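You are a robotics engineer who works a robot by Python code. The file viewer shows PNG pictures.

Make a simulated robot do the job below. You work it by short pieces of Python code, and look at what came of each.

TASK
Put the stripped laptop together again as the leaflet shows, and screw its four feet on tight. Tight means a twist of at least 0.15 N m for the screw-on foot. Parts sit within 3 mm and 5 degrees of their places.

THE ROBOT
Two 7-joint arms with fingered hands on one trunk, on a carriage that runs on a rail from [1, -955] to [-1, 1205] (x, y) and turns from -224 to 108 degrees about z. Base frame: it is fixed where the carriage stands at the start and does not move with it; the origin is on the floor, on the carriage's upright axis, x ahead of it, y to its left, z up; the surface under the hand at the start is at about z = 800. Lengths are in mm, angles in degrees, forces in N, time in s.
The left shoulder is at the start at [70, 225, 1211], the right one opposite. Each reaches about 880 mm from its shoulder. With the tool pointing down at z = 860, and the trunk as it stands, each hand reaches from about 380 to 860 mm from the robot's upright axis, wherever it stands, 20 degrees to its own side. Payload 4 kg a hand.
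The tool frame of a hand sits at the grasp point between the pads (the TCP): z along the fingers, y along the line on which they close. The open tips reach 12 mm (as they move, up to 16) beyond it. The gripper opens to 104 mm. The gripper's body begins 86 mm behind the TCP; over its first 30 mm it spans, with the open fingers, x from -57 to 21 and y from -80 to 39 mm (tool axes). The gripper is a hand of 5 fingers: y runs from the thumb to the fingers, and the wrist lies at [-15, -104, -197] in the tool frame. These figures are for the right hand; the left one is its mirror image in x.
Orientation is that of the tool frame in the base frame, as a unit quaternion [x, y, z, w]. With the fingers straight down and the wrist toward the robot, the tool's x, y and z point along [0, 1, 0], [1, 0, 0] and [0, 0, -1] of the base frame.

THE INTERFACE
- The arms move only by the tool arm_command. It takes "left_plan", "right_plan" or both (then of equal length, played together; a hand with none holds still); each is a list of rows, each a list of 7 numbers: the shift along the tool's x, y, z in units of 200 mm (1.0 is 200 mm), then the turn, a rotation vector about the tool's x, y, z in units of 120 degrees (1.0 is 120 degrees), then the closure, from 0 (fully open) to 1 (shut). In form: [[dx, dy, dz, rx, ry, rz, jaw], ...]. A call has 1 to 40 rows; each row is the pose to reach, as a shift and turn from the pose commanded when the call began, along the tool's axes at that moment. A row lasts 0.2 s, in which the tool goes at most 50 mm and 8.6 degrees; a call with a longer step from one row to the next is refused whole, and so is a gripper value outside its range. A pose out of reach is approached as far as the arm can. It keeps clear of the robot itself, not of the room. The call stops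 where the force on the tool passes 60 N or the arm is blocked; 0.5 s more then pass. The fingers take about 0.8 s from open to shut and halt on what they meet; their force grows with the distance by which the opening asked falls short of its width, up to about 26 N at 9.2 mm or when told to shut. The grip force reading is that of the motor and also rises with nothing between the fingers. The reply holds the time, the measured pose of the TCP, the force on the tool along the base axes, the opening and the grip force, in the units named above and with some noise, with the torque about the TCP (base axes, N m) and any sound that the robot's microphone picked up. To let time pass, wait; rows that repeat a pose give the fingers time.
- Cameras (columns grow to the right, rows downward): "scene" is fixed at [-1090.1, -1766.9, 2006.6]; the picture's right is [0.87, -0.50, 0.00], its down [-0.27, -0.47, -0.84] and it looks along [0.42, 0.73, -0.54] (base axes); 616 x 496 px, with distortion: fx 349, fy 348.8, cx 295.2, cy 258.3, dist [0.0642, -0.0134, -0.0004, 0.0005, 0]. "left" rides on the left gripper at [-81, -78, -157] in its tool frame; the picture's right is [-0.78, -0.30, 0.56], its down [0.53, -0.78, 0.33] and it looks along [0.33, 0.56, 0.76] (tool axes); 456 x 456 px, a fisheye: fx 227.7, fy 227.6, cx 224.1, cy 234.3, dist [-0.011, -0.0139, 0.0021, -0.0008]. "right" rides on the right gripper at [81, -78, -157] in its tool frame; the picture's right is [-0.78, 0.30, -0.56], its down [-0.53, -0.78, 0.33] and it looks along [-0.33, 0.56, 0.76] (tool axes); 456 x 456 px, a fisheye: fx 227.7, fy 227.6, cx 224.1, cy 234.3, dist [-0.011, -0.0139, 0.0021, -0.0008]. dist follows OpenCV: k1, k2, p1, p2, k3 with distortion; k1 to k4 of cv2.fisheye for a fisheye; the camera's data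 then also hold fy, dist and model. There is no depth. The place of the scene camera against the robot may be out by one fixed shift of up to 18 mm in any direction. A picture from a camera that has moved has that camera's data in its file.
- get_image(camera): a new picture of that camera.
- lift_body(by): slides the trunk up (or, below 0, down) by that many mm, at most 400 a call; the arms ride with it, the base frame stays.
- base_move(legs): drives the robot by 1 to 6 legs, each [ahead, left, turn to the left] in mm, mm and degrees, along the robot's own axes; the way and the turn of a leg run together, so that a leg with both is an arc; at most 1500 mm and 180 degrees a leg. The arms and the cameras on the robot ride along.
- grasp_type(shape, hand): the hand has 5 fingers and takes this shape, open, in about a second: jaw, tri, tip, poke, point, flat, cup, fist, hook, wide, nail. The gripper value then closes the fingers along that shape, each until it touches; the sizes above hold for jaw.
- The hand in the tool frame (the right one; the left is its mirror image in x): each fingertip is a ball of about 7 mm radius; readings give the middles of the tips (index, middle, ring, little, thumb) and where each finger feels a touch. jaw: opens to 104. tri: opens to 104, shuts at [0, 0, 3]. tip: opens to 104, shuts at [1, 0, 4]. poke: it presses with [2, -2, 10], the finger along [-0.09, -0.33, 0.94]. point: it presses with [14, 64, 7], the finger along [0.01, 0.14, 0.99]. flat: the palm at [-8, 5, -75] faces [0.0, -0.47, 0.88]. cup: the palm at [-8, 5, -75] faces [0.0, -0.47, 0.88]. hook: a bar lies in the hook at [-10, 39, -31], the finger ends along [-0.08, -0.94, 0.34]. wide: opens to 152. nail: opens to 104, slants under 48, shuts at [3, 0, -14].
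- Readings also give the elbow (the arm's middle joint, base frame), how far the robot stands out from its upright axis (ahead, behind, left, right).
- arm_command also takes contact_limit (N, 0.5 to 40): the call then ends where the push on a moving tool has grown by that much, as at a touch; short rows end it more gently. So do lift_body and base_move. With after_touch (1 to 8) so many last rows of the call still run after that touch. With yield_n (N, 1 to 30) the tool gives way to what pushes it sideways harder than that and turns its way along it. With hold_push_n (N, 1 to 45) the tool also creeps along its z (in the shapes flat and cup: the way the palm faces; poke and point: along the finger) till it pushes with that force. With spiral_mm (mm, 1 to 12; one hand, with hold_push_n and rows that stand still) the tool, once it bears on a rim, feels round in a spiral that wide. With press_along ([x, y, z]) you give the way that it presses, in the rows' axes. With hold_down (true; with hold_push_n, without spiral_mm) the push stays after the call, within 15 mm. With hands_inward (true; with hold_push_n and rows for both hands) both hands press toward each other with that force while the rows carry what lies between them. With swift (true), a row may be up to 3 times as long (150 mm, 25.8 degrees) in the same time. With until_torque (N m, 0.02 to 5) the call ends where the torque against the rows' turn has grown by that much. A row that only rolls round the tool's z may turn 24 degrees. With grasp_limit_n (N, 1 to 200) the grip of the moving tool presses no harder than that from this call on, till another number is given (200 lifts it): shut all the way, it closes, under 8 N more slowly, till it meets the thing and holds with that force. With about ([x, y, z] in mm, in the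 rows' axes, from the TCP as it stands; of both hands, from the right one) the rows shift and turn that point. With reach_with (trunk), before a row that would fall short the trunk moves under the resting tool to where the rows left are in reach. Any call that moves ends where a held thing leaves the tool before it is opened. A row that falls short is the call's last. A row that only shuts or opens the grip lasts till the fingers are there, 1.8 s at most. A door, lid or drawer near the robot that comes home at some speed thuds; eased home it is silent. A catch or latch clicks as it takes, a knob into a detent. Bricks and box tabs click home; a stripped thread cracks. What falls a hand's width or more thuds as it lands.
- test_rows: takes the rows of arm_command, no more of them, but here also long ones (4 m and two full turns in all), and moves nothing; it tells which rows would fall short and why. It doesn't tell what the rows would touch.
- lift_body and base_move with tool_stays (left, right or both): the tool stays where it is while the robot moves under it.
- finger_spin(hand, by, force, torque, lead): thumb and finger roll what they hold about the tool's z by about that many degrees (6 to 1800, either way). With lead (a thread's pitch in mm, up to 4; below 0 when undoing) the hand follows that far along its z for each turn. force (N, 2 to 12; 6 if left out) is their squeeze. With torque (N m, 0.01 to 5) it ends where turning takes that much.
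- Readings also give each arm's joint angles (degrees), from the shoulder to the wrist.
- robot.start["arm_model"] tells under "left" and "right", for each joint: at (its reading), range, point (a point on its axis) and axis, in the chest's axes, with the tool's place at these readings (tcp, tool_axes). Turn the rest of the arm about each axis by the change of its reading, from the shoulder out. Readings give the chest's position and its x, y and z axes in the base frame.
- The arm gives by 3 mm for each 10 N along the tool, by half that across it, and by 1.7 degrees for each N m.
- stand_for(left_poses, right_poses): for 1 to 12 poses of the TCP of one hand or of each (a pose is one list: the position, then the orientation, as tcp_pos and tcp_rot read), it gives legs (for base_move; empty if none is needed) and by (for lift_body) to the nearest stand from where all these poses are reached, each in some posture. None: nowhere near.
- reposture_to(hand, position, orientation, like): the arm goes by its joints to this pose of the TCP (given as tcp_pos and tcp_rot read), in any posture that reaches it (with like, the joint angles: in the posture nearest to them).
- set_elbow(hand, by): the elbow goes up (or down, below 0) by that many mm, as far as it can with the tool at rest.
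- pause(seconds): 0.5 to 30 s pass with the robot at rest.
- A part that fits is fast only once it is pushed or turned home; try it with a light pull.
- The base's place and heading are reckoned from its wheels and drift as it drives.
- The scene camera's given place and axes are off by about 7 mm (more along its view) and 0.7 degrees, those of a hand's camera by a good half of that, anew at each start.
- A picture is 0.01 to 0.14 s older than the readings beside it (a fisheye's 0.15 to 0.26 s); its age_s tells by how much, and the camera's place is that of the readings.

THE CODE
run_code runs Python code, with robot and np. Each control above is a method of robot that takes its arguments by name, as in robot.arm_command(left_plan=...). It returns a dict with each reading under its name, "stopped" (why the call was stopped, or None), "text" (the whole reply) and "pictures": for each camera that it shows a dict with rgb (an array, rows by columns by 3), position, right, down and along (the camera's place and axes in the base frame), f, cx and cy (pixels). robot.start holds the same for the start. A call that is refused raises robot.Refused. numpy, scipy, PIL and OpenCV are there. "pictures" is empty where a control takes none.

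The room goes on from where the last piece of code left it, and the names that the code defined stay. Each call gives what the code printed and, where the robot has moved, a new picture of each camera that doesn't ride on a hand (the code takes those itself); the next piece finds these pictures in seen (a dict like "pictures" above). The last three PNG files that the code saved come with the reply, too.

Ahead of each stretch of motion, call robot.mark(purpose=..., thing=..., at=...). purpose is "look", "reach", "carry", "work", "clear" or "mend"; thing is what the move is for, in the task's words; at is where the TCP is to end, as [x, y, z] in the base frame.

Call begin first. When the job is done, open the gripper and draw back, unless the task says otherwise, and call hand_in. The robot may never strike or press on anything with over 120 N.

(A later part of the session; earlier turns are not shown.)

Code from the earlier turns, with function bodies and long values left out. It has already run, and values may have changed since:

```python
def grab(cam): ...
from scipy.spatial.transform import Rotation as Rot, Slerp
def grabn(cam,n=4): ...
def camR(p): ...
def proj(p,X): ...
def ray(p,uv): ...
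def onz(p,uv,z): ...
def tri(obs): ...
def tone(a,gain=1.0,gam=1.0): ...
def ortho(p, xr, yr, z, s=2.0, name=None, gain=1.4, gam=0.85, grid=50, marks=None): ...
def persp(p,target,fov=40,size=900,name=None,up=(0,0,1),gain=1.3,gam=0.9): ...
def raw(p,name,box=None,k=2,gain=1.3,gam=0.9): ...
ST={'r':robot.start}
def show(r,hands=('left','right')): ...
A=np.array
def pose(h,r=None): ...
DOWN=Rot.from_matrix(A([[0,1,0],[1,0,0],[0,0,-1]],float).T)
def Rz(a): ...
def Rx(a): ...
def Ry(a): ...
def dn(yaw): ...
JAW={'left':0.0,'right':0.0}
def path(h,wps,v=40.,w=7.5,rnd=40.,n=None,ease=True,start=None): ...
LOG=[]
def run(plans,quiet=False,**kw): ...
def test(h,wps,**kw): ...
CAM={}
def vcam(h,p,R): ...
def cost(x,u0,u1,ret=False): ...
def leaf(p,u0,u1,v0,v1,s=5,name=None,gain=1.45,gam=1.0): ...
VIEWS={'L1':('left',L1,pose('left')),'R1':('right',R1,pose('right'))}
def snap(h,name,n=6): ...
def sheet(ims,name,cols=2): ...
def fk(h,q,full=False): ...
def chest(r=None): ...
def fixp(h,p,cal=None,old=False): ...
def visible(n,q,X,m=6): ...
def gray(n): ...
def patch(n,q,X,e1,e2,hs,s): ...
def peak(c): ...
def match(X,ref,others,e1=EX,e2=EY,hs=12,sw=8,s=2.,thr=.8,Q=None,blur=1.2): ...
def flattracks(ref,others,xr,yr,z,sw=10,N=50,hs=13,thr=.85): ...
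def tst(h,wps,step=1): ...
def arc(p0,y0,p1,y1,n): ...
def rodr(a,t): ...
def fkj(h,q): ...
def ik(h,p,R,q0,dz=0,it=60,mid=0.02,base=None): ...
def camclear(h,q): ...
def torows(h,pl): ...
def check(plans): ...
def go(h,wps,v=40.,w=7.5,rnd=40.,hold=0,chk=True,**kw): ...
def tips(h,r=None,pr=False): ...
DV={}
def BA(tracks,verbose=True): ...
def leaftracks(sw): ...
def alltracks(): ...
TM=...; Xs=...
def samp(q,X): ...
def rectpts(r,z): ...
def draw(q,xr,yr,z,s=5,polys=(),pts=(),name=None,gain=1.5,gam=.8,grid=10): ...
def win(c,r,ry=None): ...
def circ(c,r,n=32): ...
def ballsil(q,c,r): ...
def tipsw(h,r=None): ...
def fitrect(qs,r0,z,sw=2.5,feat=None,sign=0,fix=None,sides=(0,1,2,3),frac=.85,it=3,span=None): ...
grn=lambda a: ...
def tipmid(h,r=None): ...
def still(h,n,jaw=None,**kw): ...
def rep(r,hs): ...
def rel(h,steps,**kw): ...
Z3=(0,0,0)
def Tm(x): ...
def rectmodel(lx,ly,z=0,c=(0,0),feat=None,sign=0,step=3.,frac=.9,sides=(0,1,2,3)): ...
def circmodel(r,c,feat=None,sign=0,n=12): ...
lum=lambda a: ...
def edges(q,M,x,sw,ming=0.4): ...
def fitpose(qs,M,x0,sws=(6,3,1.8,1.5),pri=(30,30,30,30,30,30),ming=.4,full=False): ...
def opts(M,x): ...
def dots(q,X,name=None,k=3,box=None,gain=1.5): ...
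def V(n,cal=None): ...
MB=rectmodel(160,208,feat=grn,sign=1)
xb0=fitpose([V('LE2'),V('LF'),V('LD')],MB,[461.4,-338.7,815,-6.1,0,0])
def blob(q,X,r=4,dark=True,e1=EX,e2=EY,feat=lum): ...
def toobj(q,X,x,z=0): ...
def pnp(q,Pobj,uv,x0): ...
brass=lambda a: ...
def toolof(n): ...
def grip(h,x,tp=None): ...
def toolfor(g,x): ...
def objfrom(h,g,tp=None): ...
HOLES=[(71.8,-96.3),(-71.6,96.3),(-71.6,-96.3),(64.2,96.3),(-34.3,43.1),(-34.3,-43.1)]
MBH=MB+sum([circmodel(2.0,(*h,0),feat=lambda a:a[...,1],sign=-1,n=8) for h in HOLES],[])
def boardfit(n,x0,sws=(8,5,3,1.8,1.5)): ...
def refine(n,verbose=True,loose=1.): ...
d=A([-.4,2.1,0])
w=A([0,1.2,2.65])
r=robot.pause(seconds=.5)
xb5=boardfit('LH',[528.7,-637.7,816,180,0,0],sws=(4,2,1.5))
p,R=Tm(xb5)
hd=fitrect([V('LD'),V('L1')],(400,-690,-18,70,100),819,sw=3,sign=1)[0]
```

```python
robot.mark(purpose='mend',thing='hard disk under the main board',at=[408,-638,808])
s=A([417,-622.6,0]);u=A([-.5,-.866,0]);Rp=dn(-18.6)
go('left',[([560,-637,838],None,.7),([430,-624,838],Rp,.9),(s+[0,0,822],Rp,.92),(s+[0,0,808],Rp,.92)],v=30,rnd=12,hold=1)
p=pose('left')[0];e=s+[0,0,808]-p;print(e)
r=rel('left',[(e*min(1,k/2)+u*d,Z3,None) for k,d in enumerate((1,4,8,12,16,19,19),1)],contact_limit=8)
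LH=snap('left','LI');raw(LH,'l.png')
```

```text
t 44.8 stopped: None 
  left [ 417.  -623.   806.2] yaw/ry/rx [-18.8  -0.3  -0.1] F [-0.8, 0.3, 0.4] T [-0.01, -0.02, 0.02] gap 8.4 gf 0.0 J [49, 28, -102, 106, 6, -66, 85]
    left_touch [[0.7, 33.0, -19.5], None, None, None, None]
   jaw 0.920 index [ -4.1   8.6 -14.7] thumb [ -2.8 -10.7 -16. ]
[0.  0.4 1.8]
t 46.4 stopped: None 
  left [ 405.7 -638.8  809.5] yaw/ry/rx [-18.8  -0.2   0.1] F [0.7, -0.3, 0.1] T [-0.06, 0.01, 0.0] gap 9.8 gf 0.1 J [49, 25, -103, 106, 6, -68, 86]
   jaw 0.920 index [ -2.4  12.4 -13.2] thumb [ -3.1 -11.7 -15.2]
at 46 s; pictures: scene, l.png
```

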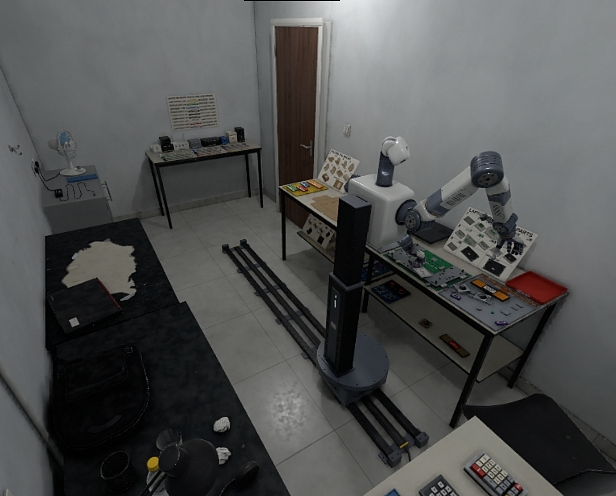

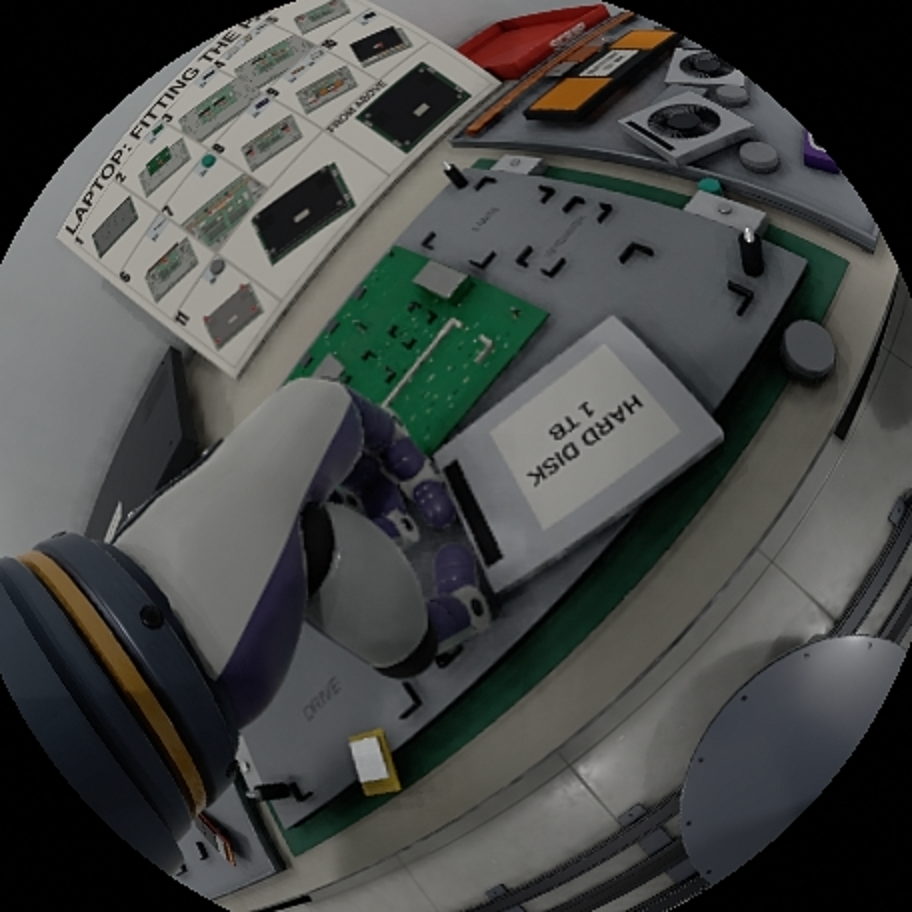

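```python
r=robot.pause(seconds=.5);ST['r']=r
LI=snap('left','LI');refine('LI')
xb6=fitpose([V('LI')],MBH,[528.7,-637.7,815.5,180,0,0],sws=(5,3,1.5),pri=(1,1,30,.5,30,30))
print(fitrect([V('LI')],(395,-695,-18,70,100),819,sw=5,sign=1))
sheet([draw(V(n),(365,555),(-190,-80),808,s=4,gain=2) for n in('LE2','LF','L0','R0')],'s.png',cols=4)
sheet([persp(V(n),(460,-130,808),fov=45,size=700,gain=2) for n in('LE2','LG')],'l.png')
```

```text
refine LI [ 0.    0.05 -0.01 -0.21  0.48  0.41] n 59 base 14 med 0.24 base med 0.79
fit [ 528.74 -638.08  815.83  179.8    -0.17   -0.16] n 139 med 0.15 inl 0.93
(array([ 396.17, -698.31,  -15.26,   70.13,  100.23]), 0.1)
at 47 s; pictures: scene, s.png, l.png
```

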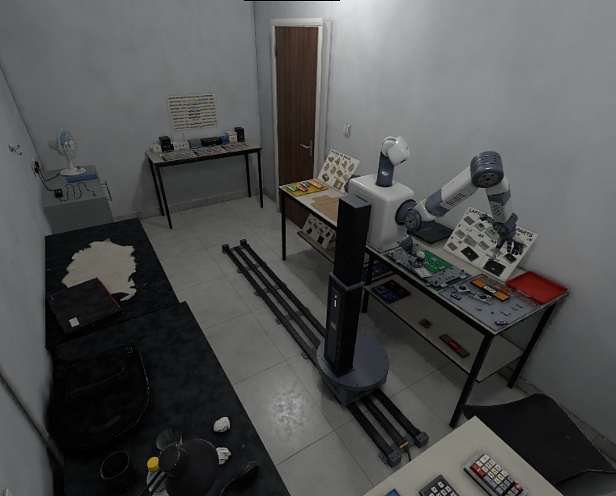

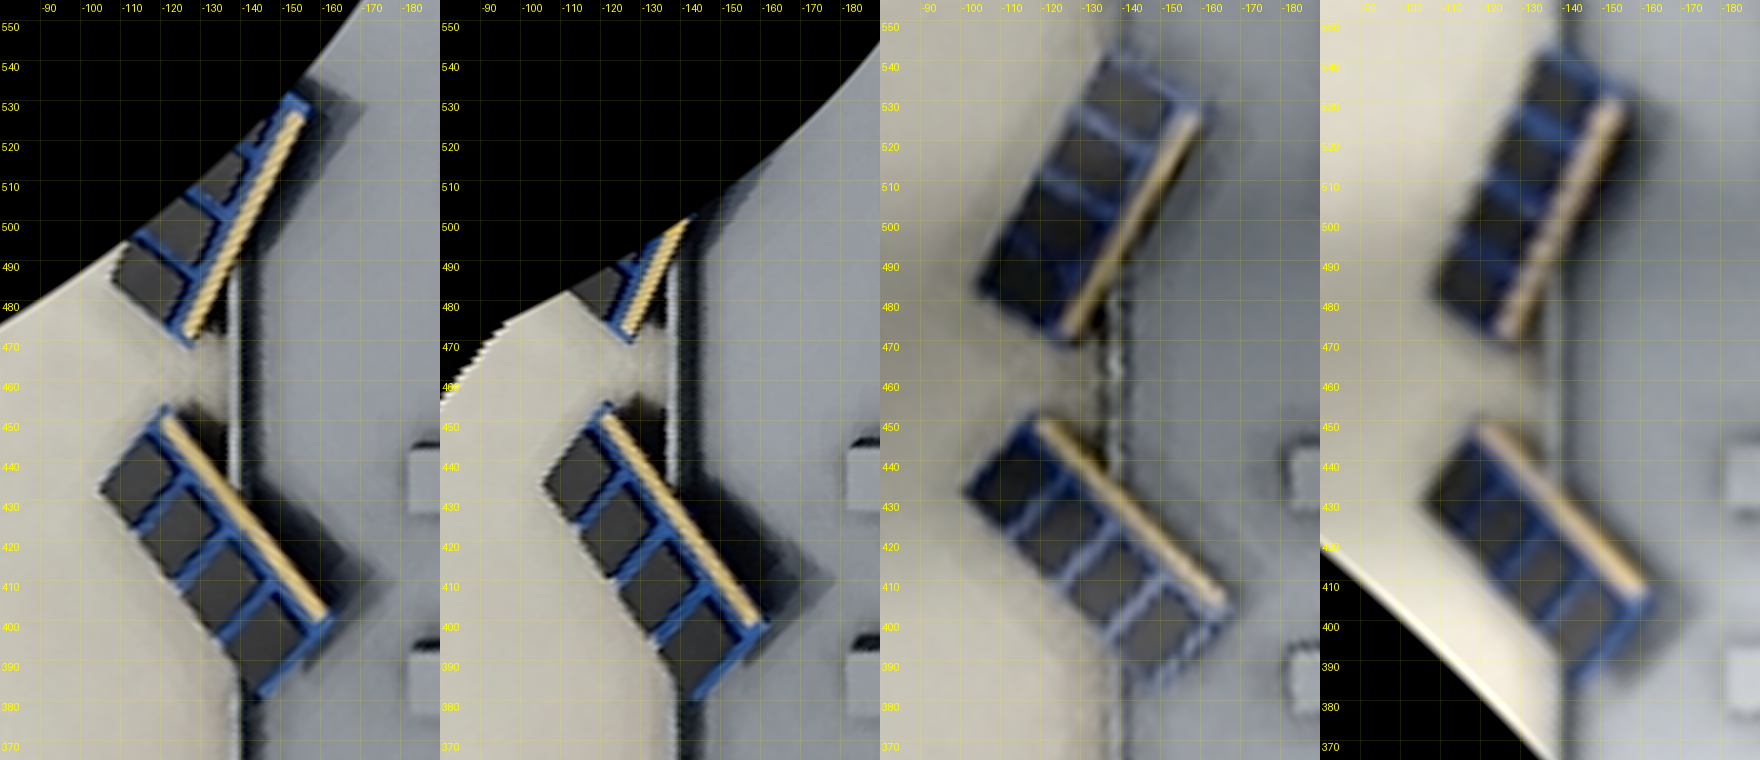

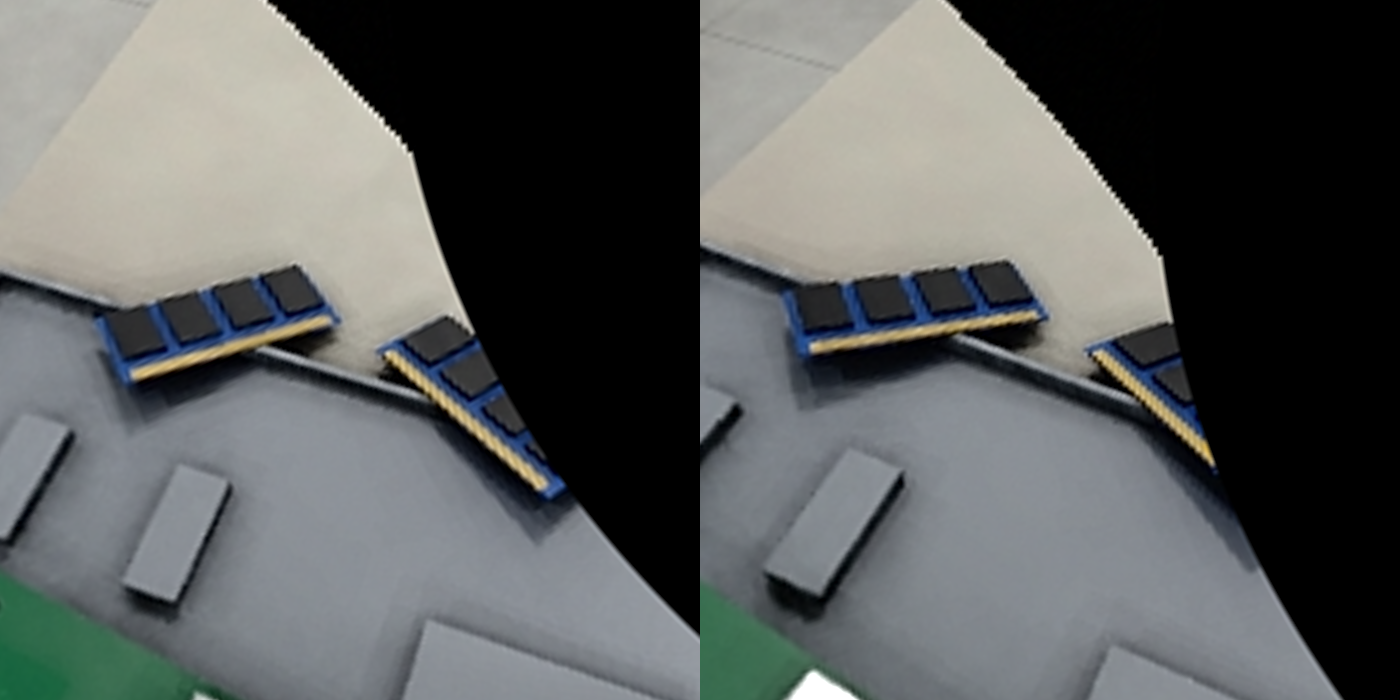

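```python
refine('LF');refine('LG')
for n in('LF','LG'): DV[n]=np.zeros(6)
def tq(*a): 
    X,e=tri([(V(n),proj(V(n),A([x,y,z],float))) for n,x,y,z in a]);return X,np.abs(e).max()
print(tq(('LE2',454.5,-121.3,808),('LF',455.5,-121.7,808),('L0',452.5,-118,808),('R0',451,-119.5,808)))
print(tq(('LE2',400,-164,808),('LF',399,-162.5,808),('L0',402,-168.5,808),('R0',404.5,-163,808)))
print(tq(('LE2',380,-145,808),('LF',379.5,-144,808),('L0',381,-146.5,808),('R0',383,-142,808)))
print(tq(('LE2',468.3,-127.5,808),('LF',469,-127.5,808),('L0',467,-128,808),('R0',467,-127,808)))
print(tq(('LE2',528,-158,808),('L0',529,-163.5,808),('R0',531,-157,808)))
# slots on the board, from pictures taken while it lay still or was fitted
def objortho(q,x,xr,yr,z=0,s=6,gain=1.9,grid=10):
    p,R=Tm(x);M=R.as_matrix();qq=dict(q);qq['position']=M.T@(q['position']-p)
    for k in('right','down','along'): qq[k]=M.T@q[k]
    return qq
def flip(x): return np.r_[x[:3],(Tm(x)[1]*Rz(180)).as_euler('zyx',degrees=True)]
qb=[objortho(V('LE2'),flip(xb0),0,0),objortho(V('LD'),flip(xb0),0,0),objortho(V('LH'),flip(xb5),0,0)]
sheet([draw(q,(-82,30),(-108,108),3,s=6.5,gain=2) for q in qb[:2]],'s.png',cols=1)
draw(qb[2],(-82,30),(-108,108),3,s=6.5,gain=2,name='l.png')
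```

```text
refine LF [-0.01 -0.01  0.   -0.03  0.1   0.38] n 4 base 4 med 0.61 base med 0.61
refine: too few
(array([ 452.82, -117.02,  802.2 ]), np.float64(0.6))
(array([ 403.6 , -167.42,  815.88]), np.float64(0.7))
(array([ 382.3 , -146.3 ,  812.38]), np.float64(0.7))
(array([ 467.79, -127.14,  807.28]), np.float64(0.9))
(array([ 527.05, -162.62,  817.93]), np.float64(0.6))
at 47 s; pictures: s.png, l.png
```

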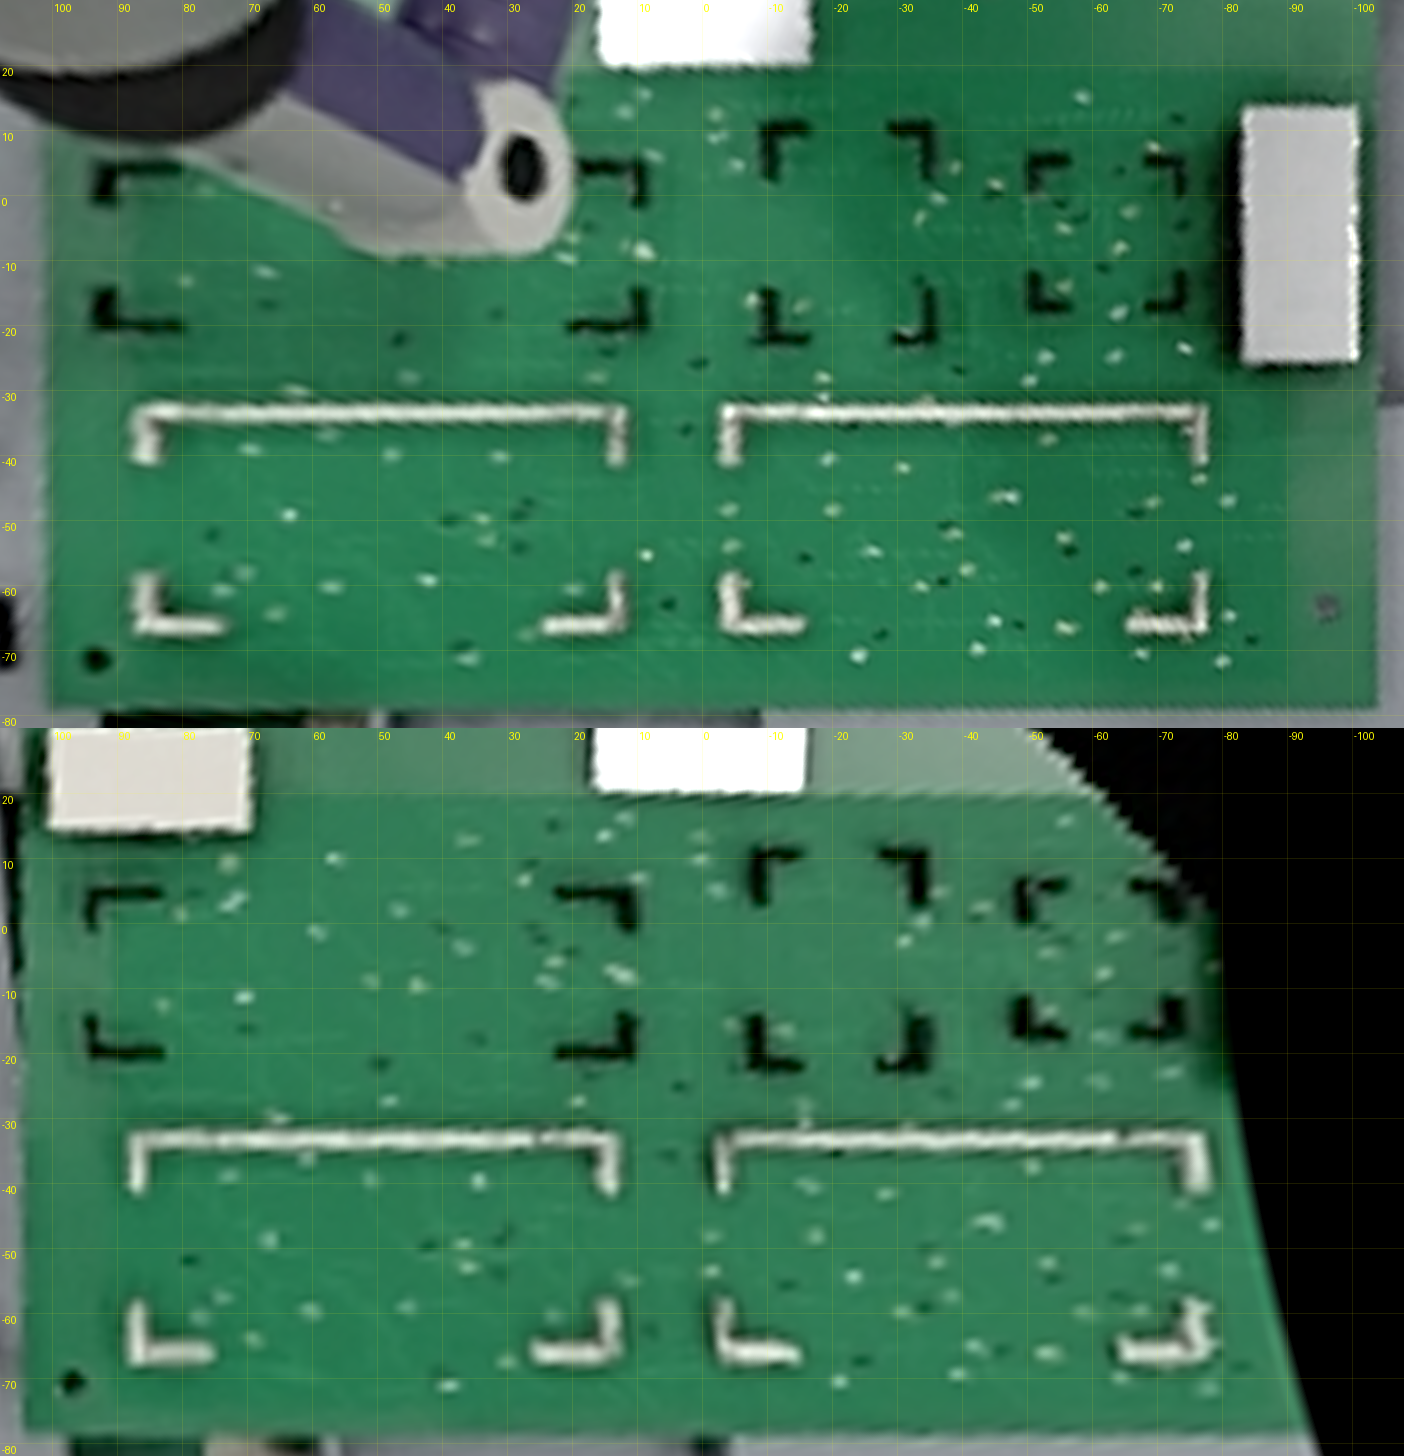

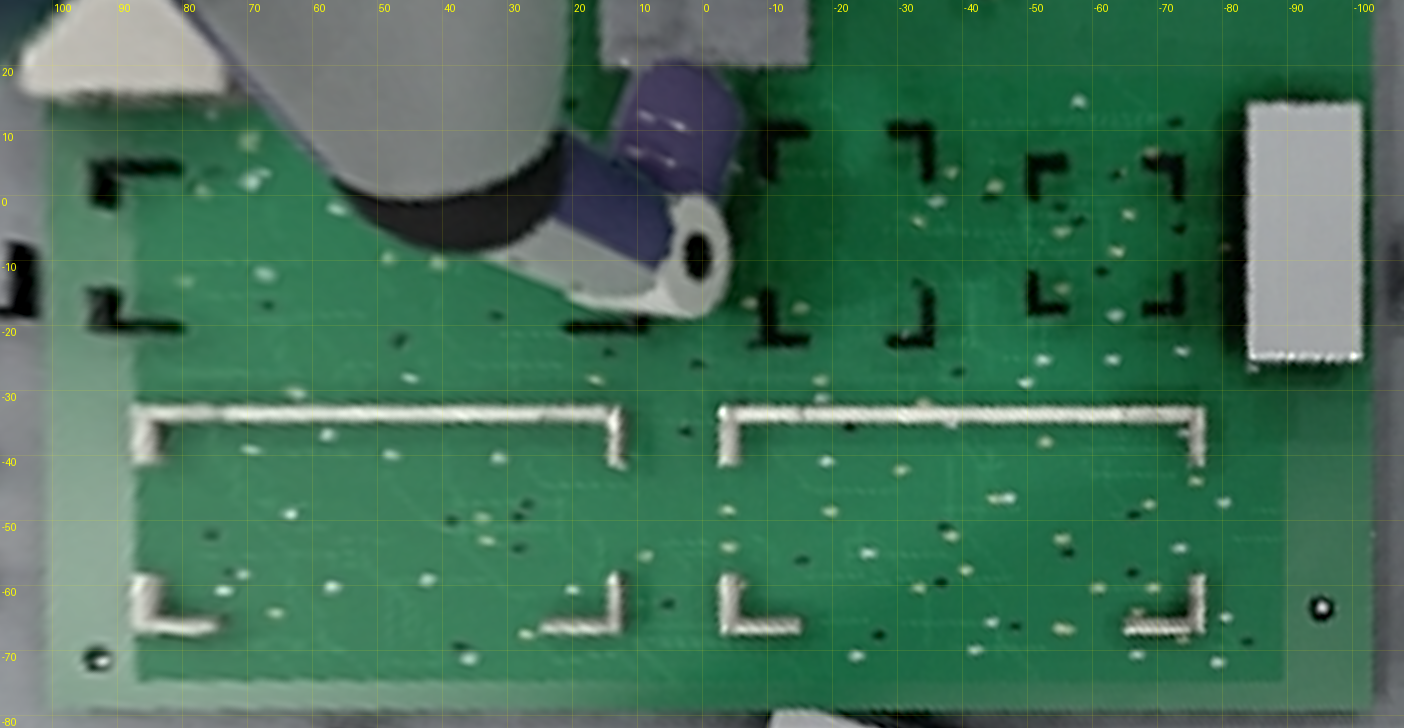

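```python
for n,(h,p,(tp,tR)) in VIEWS.items():
    print(n,tR.inv().apply(p['position']-tp),np.degrees(Rot.from_matrix(camR(p)@tR.as_matrix()@CAM[h][1].T).as_rotvec()))
blue=lambda a:a[...,2]-a[...,0]
gold=lambda a:a[...,0]-a[...,2]
def frame3(o,ex,ey):
    ex=ex/np.linalg.norm(ex);ey=ey-ex*(ey@ex);ey/=np.linalg.norm(ey);return np.r_[o,Rot.from_matrix(A([ex,ey,np.cross(ex,ey)]).T).as_euler('zyx',degrees=True)]
g1,g2,f2=A([452.8,-117,802.2]),A([403.6,-167.4,815.9]),A([382.3,-146.3,812.4])
xa=frame3((g1+f2)/2,g2-f2,g1-g2)
MR=rectmodel(30,70,step=2)
xa=fitpose([V(n) for n in('LE2','LF','LG','L0','R0')],MR,xa,sws=(2,1.5,1.2))
sheet([draw(objortho(V(n),xa,0,0),(-22,22),(-42,42),0,s=9,gain=2,polys=[rectpts((0,0,0,30,70),0)],grid=5) for n in('LE2','LG','L0','R0')],'s.png')
```

```text
L1 [ -80.82  -78.42 -157.58] [0. 0. 0.]
R1 [  81.84  -79.11 -156.28] [0. 0. 0.]
LA [ -81.94  -78.23 -158.11] [ 0.1  -0.13  0.07]
LB [ -80.65  -76.9  -156.45] [ 0.01 -0.21 -0.02]
L0 [ -81.02  -77.42 -155.48] [-0.04 -0.11  0.02]
R0 [  81.38  -77.46 -156.59] [-0.03 -0.04 -0.17]
LC [ -81.58  -76.76 -156.75] [ 0.03 -0.14  0.05]
LD [ -80.92  -77.73 -157.3 ] [ 0.07 -0.32 -0.08]
LE2 [ -83.45  -76.82 -155.57] [ 0.17 -0.07  0.16]
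R2 [  81.25  -78.41 -158.48] [-0.04 -0.04  0.08]
LF [ -81.87  -78.59 -157.3 ] [-0.02 -0.18 -0.05]
LG [ -82.68  -79.15 -157.56] [ 0.1  -0.16  0.11]
LH [ -81.87  -76.24 -157.1 ] [-0.01 -0.2   0.07]
R3 [  81.25  -78.31 -158.38] [-0.03 -0.03  0.09]
LI [ -80.15  -76.94 -155.95] [-0.12 -0.26  0.06]
fit [ 418.46 -133.5   810.16  -42.8     2.03  -14.08] n 440 med 0.15 inl 0.97
at 47 s; pictures: s.png
```

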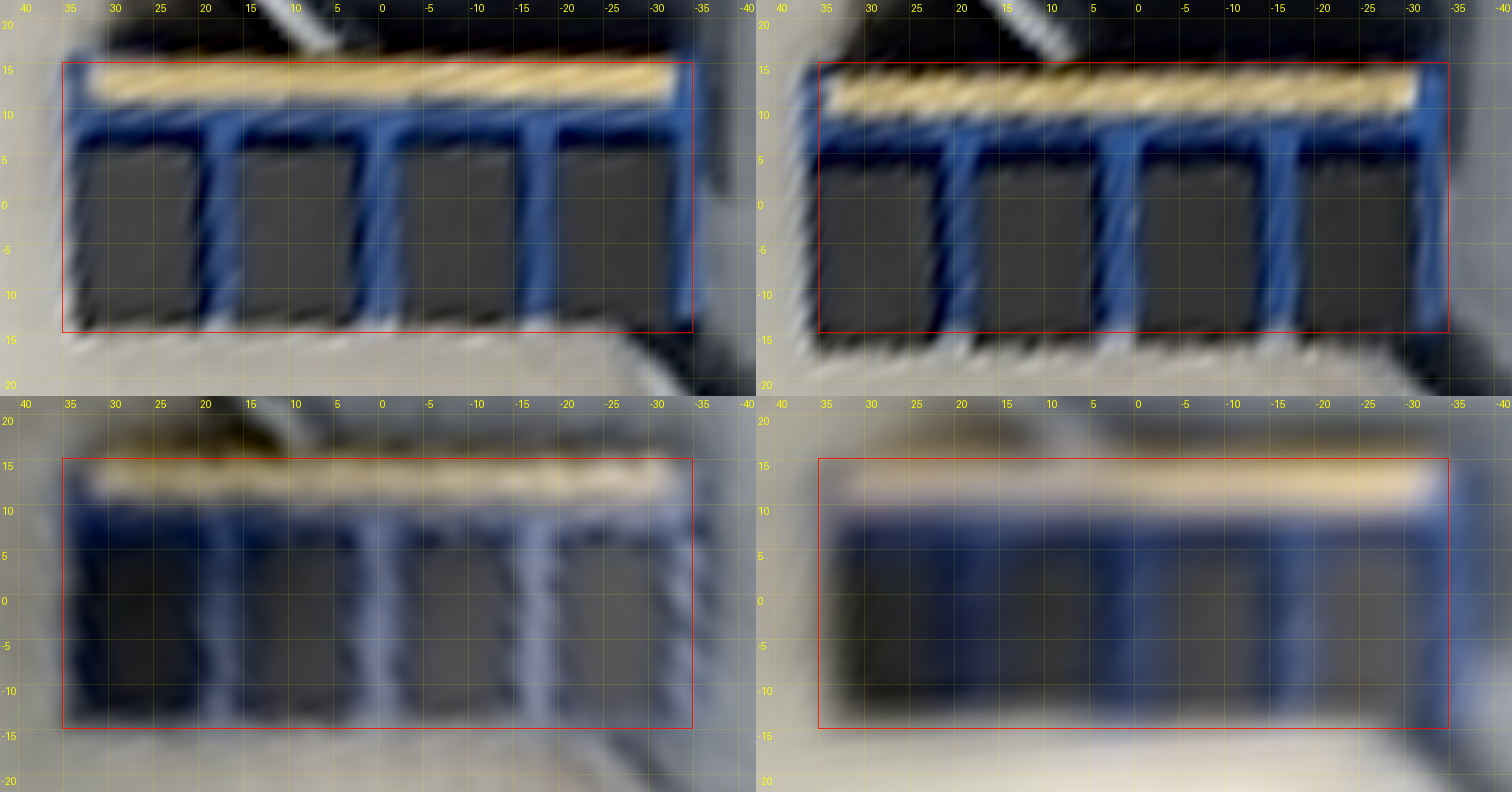

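```python
Mx=np.diag([-1.,1,1]);Rs=[]
for n,(h,p,(tp,tR)) in VIEWS.items():
    M=camR(p)@tR.as_matrix()
    Rs.append(Rot.from_matrix(M if h=='left' else Mx@M@Mx))
Ml=Rot.concatenate(Rs).mean().as_matrix();print(Ml)
CAM={'left':(A([-81.4,-77.8,-157.]),Ml),'right':(A([81.4,-77.8,-157.]),Mx@Ml@Mx)}
def toolfromcam(h,q,true=True):
    m=vcam(h,np.zeros(3),Rot.identity())
    if true: m=fixp(h,m)
    R=camR(q).T@camR(m);return q['position']-R@m['position'],Rot.from_matrix(R)
def reading(h,r=None):
    r=r or ST['r']; return A(r[h+'_tcp_pos'],float),Rot.from_quat(r[h+'_tcp_rot'])
EST={}
def pose(h,r=None):
    if r is not None: return reading(h,r)
    return EST[h]
def sync(h):
    a=reading(h);b=toolfromcam(h,grab(h),False);EST[h]=((a[0]+b[0])/2,Rot.concatenate([a[1],b[1]]).mean())
def after(r,args,kw):
    ST['r']=r;LOG.append(r['text'])
    for h in('left','right'):
        if h+'_plan' not in args: continue
        row=A(args[h+'_plan'][-1]);JAW[h]=float(row[6])
        if r.get('stopped') or 'out of reach' in r['text'] or any(k in kw for k in('hold_push_n','yield_n','about','spiral_mm')): sync(h)
        else:
            p,R=EST[h];EST[h]=(p+R.apply(row[:3]*200),R*Rot.from_rotvec(np.radians(row[3:6]*120)))
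            if np.linalg.norm(EST[h][0]-reading(h)[0])>3.5: print('   ! tracked',EST[h][0],'read',reading(h)[0])
def cmd(args,**kw):
    r=robot.arm_command(**args,**kw);after(r,args,kw);hs=[k[:-5] for k in args];rep(r,hs)
    for h in hs: tips(h,r)
    return r
def run(plans,**kw):
    N=max(len(v) for v in plans.values())
    return cmd({h+'_plan':torows(h,list(pl)+[pl[-1]]*(N-len(pl))) for h,pl in plans.items()},**kw)
def go(h,wps,v=40.,w=7.5,rnd=40.,hold=0,chk=True,**kw):
    pl=path(h,wps,v,w,rnd); pl+=[pl[-1]]*hold
    if chk: check({h:pl[-40:]} if len(pl)<=40 else {h:pl[1::2]+pl[-1:]})
    while len(pl)>40:
        r=run({h:pl[:40]},**kw);pl=pl[40:]
        if r.get('stopped'): return r
    return run({h:pl},**kw)
def still(h,n,jaw=None,**kw): return cmd({h+'_plan':[[0,0,0,0,0,0,JAW[h] if jaw is None else jaw]]*n},**kw)
def rel(h,steps,**kw):
    p0,R0_=pose(h)
    return cmd({h+'_plan':[[*map(float,R0_.inv().apply(A(d,float))/200),*map(float,R0_.inv().apply(A(w,float))/120),float(JAW[h] if j is None else j)] for d,w,j in steps]},**kw)
def tipsw(h):
    p,R=pose(h);return p+R.apply(A(ST['r'][h+'_fingertips']))
NV=[0]
def look(h,ref=True,use=True,n=5):
    NV[0]+=1;name=h[0].upper()+'v%d'%NV[0];snap(h,name,n)
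    if ref: refine(name)
    q=V(name);q['name']=name;t=toolfromcam(h,q)
    print('  view',name,'tool by camera',t[0],'minus tracked',t[0]-EST[h][0],np.degrees((t[1]*EST[h][1].inv()).as_rotvec()))
    if use: EST[h]=t
    q['tool']=t;return q
sync('left');sync('right');print(EST['left'][0],reading('left')[0])
NAIL={'left':A([-2.,-.8,-7.]),'right':A([2.,-.8,-7.])}
LEV=Rot.from_euler('x',0,degrees=True)
def graspat(h,x,off=(0,0,0),turn=0,lev=-1.3):
    p,R=Tm(x);Rt=R*Rz(turn)*Ry(lev)*DOWN;return p+R.apply(off)-Rt.apply(NAIL[h]),Rt
pa,Ra=graspat('left',xa,(0,0,-3));up=Tm(xa)[1].apply([0,0,1]);print(pa,up)
robot.mark(purpose='reach',thing='memory module',at=[*map(float,pa)])
p=pose('left')[0]
r=go('left',[(p+[2,8,55],None,.85),([430,-250,885],dn(-35),.6),(pa+up*50,Ra,.6),(pa+up*22,Ra,.6)],v=45,hold=2)
q=look('left',ref=False)
xa2=fitpose([q,V('LE2'),V('L0'),V('R0')],MR,xa,sws=(3,1.5,1.2))
T=tipsw('left');raw(q,'l.png')
draw(objortho(q,xa2,0,0),(-45,45),(-50,50),0,s=9,gain=2,polys=[rectpts((0,0,0,30,70),0)],grid=5,name='s.png')
```

```text
[[-0.78 -0.3   0.56]
 [ 0.54 -0.78  0.33]
 [ 0.33  0.56  0.76]]
[ 406.24 -638.64  808.83] [ 405.6 -638.9  809.4]
[ 420.17 -135.15  800.22] [0.04 0.24 0.97]
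   ! tracked [ 420.95 -129.8   821.54] read [ 423.3 -128.3  824.2]
t 51.2 stopped: None 
  left [ 423.3 -128.3  824.2] yaw/ry/rx [-42.8   0.9 -14.6] F [0.6, 0.6, -0.1] T [0.01, 0.0, 0.0] gap 41.7 gf 0.1 J [29, 73, -72, 60, 162, -51, -102]
    left_mean force [0.23, 0.05, -0.1]
   jaw 0.600 index [ -1.1  28.9 -14.2] thumb [ -0.4 -28.3 -14.9]
  view Lv1 tool by camera [ 424.08 -127.68  824.39] minus tracked [3.13 2.12 2.85] [ 0.4  -0.1  -0.04]
fit [ 417.81 -133.45  808.92  -43.46    1.    -13.96] n 350 med 0.13 inl 0.92
at 51 s; pictures: scene, l.png, s.png
```

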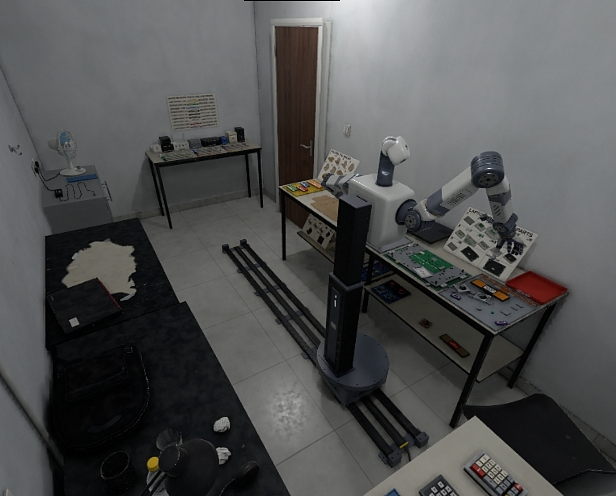

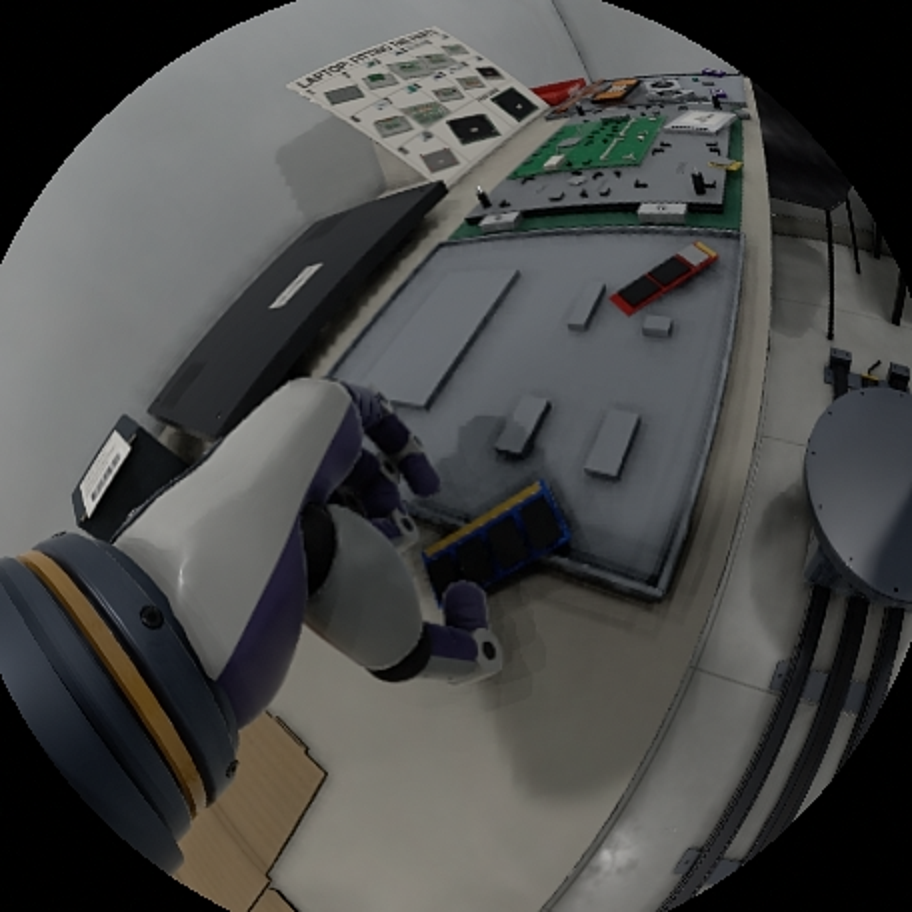

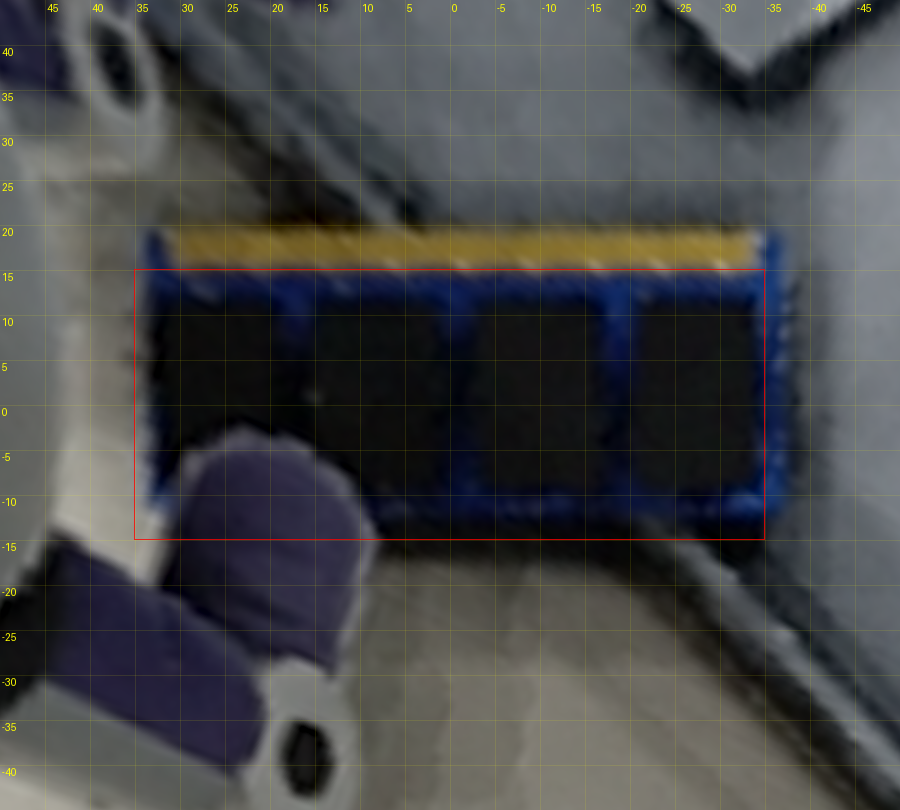

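```python
TMl=[(Xs[len(Xs)-len(TM)+k],o) for k,(X,o) in enumerate(TM)]
refine('Lv1',loose=3);q=V('Lv1');print(toolfromcam('left',q)[0])
MRg=rectmodel(4.6,65,c=(12.7,0),feat=gold,sign=1,step=2)
MRb=rectmodel(30,70,feat=blue,sign=1,step=2,sides=(1,2,3))
x1=xa2.copy();x1[:3]+=Tm(xa2)[1].apply([3,-1.5,0])
xa3=fitpose([q],MRg+MRb,x1,sws=(3,1.5,1.2),pri=(30,30,30,30,2,2))
xa4=fitpose([q,V('LE2'),V('L0'),V('R0')],MRg+MRb,xa3,sws=(3,1.5,1.2))
sheet([draw(objortho(V(n),xa4,0,0),(-22,22),(-42,42),0,s=9,gain=2,polys=[rectpts((0,0,0,30,70),0),rectpts((12.7,0,0,4.6,65),0)],grid=5) for n in('Lv1','LE2','L0','R0')],'s.png')
sheet([draw(V(n),(330,470),(-420,-120),811,s=2.5,gain=1.8,grid=20) for n in('Lv1','LE2','L0','R0')],'l.png')
```

```text
refine Lv1 [ 0.01 -0.19  0.14 -1.22  2.62  0.29] n 36 base 0 med 0.14 base med None
[ 424.07 -125.4   822.96]
fit [ 416.   -132.83  814.09  -44.34    0.58  -16.33] n 115 med 0.16 inl 0.97
fit [ 417.88 -134.16  811.72  -44.04    2.04  -12.8 ] n 471 med 0.11 inl 0.95
at 51 s; pictures: s.png, l.png
```

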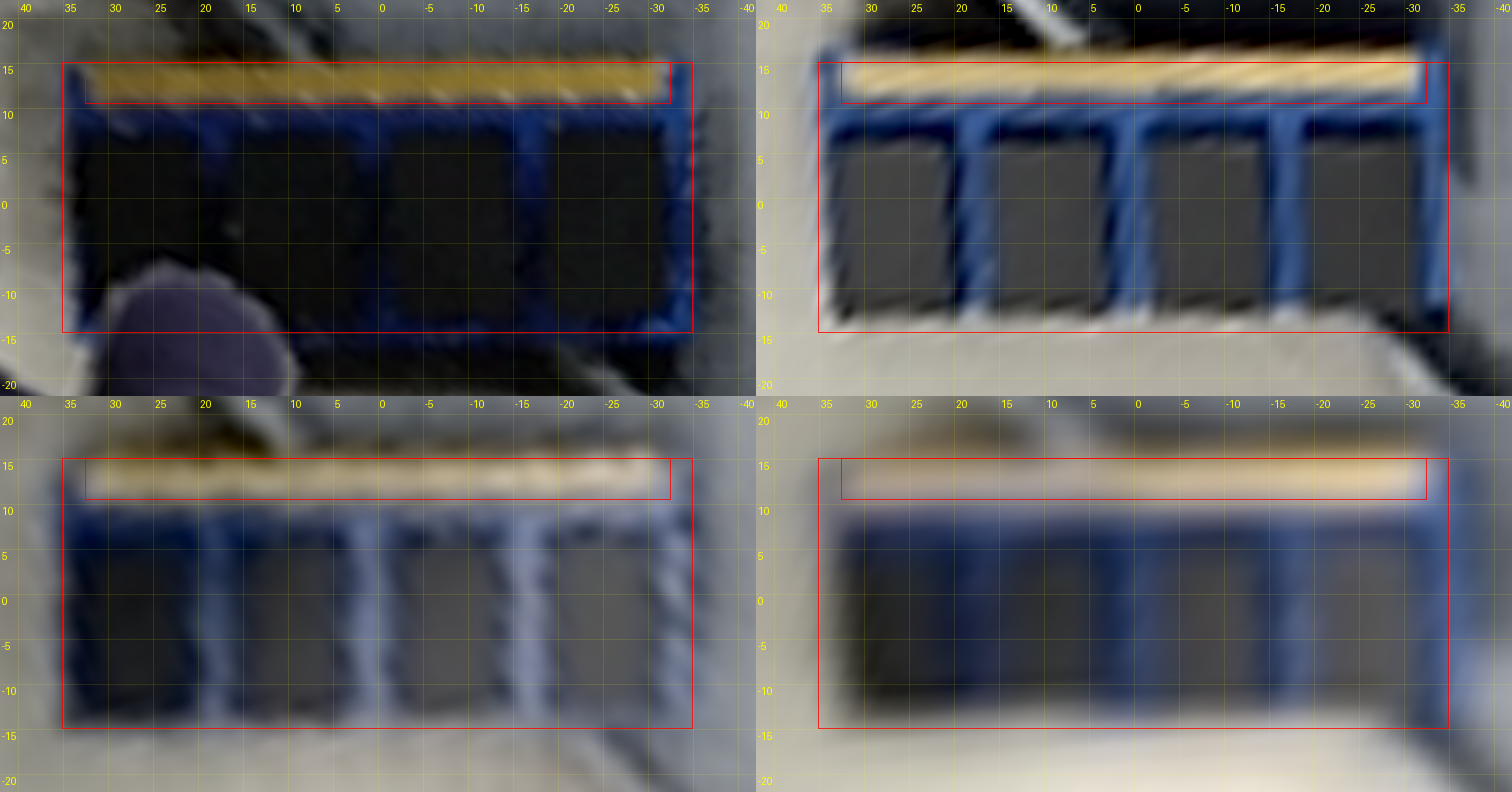

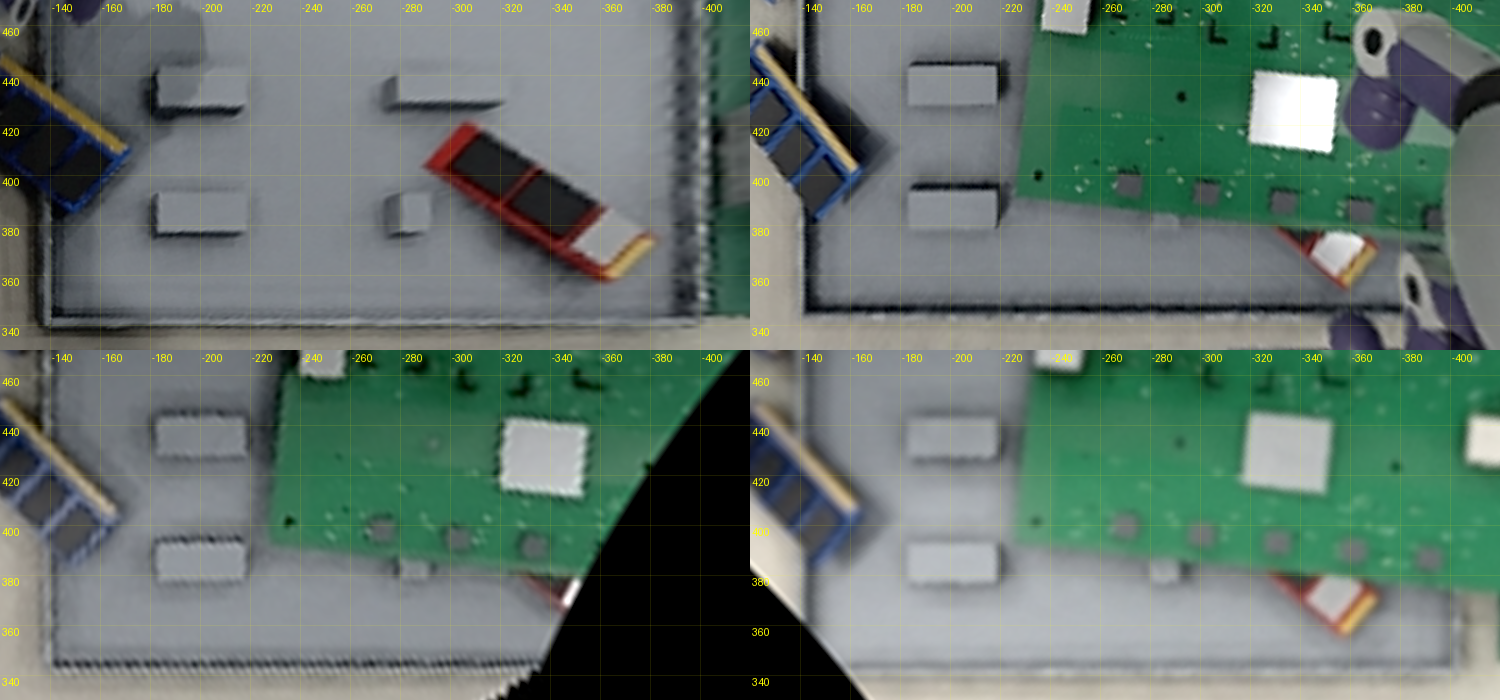

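```python
EST['left']=toolfromcam('left',V('Lv1'))
xa4[2]-=.4
pa,Ra=graspat('left',xa4,(0,0,-3));up=Tm(xa4)[1].apply([0,0,1]);print(pa,EST['left'][0])
r=go('left',[(pa+up*9,Ra,.6),(pa,Ra,.62)],v=8,rnd=4,contact_limit=3)
if not r['stopped']:
    r=still('left',2,jaw=1.,grasp_limit_n=6)
    q=look('left',ref=False,use=False);raw(q,'l.png',k=5,box=(170,200,310,340),gain=2)
```

```text
[ 419.6  -135.63  801.36] [ 424.07 -125.4   822.96]
   ! tracked [ 419.6  -135.63  801.36] read [ 419.8 -141.6  801.8]
t 52.7 stopped: None 
  left [ 419.8 -141.6  801.8] yaw/ry/rx [-43.7   1.2 -13.6] F [-0.2, 0.7, -0.2] T [-0.02, 0.02, -0.01] gap 40.6 gf 0.0 J [22, 70, -64, 60, 158, -50, -102]
   jaw 0.620 index [ -0.9  27.3 -14.1] thumb [ -0.4 -28.3 -14.9]
   ! tracked [ 419.6  -135.63  801.36] read [ 419.4 -139.5  802.8]
t 54.4 stopped: None 
  left [ 419.4 -139.5  802.8] yaw/ry/rx [-43.7   1.2 -13.6] F [-1.3, 0.8, 3.3] T [0.02, 0.04, -0.01] gap 24.2 gf 6.4 J [23, 70, -64, 60, 157, -50, -102]
    left_mean force [-0.13, 0.63, 0.92]
    left_touch [[-2.0, 14.0, -10.7], None, None, None, [-0.4, -16.2, -9.0]]
   jaw 1.000 index [ -3.3  18.5 -14.1] thumb [ -2.7 -21.1 -14.8]
  view Lv2 tool by camera [ 418.48 -139.46  803.43] minus tracked [-1.12 -3.83  2.07] [0.12 0.28 0.15]
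at 54 s; pictures: scene, l.png
```

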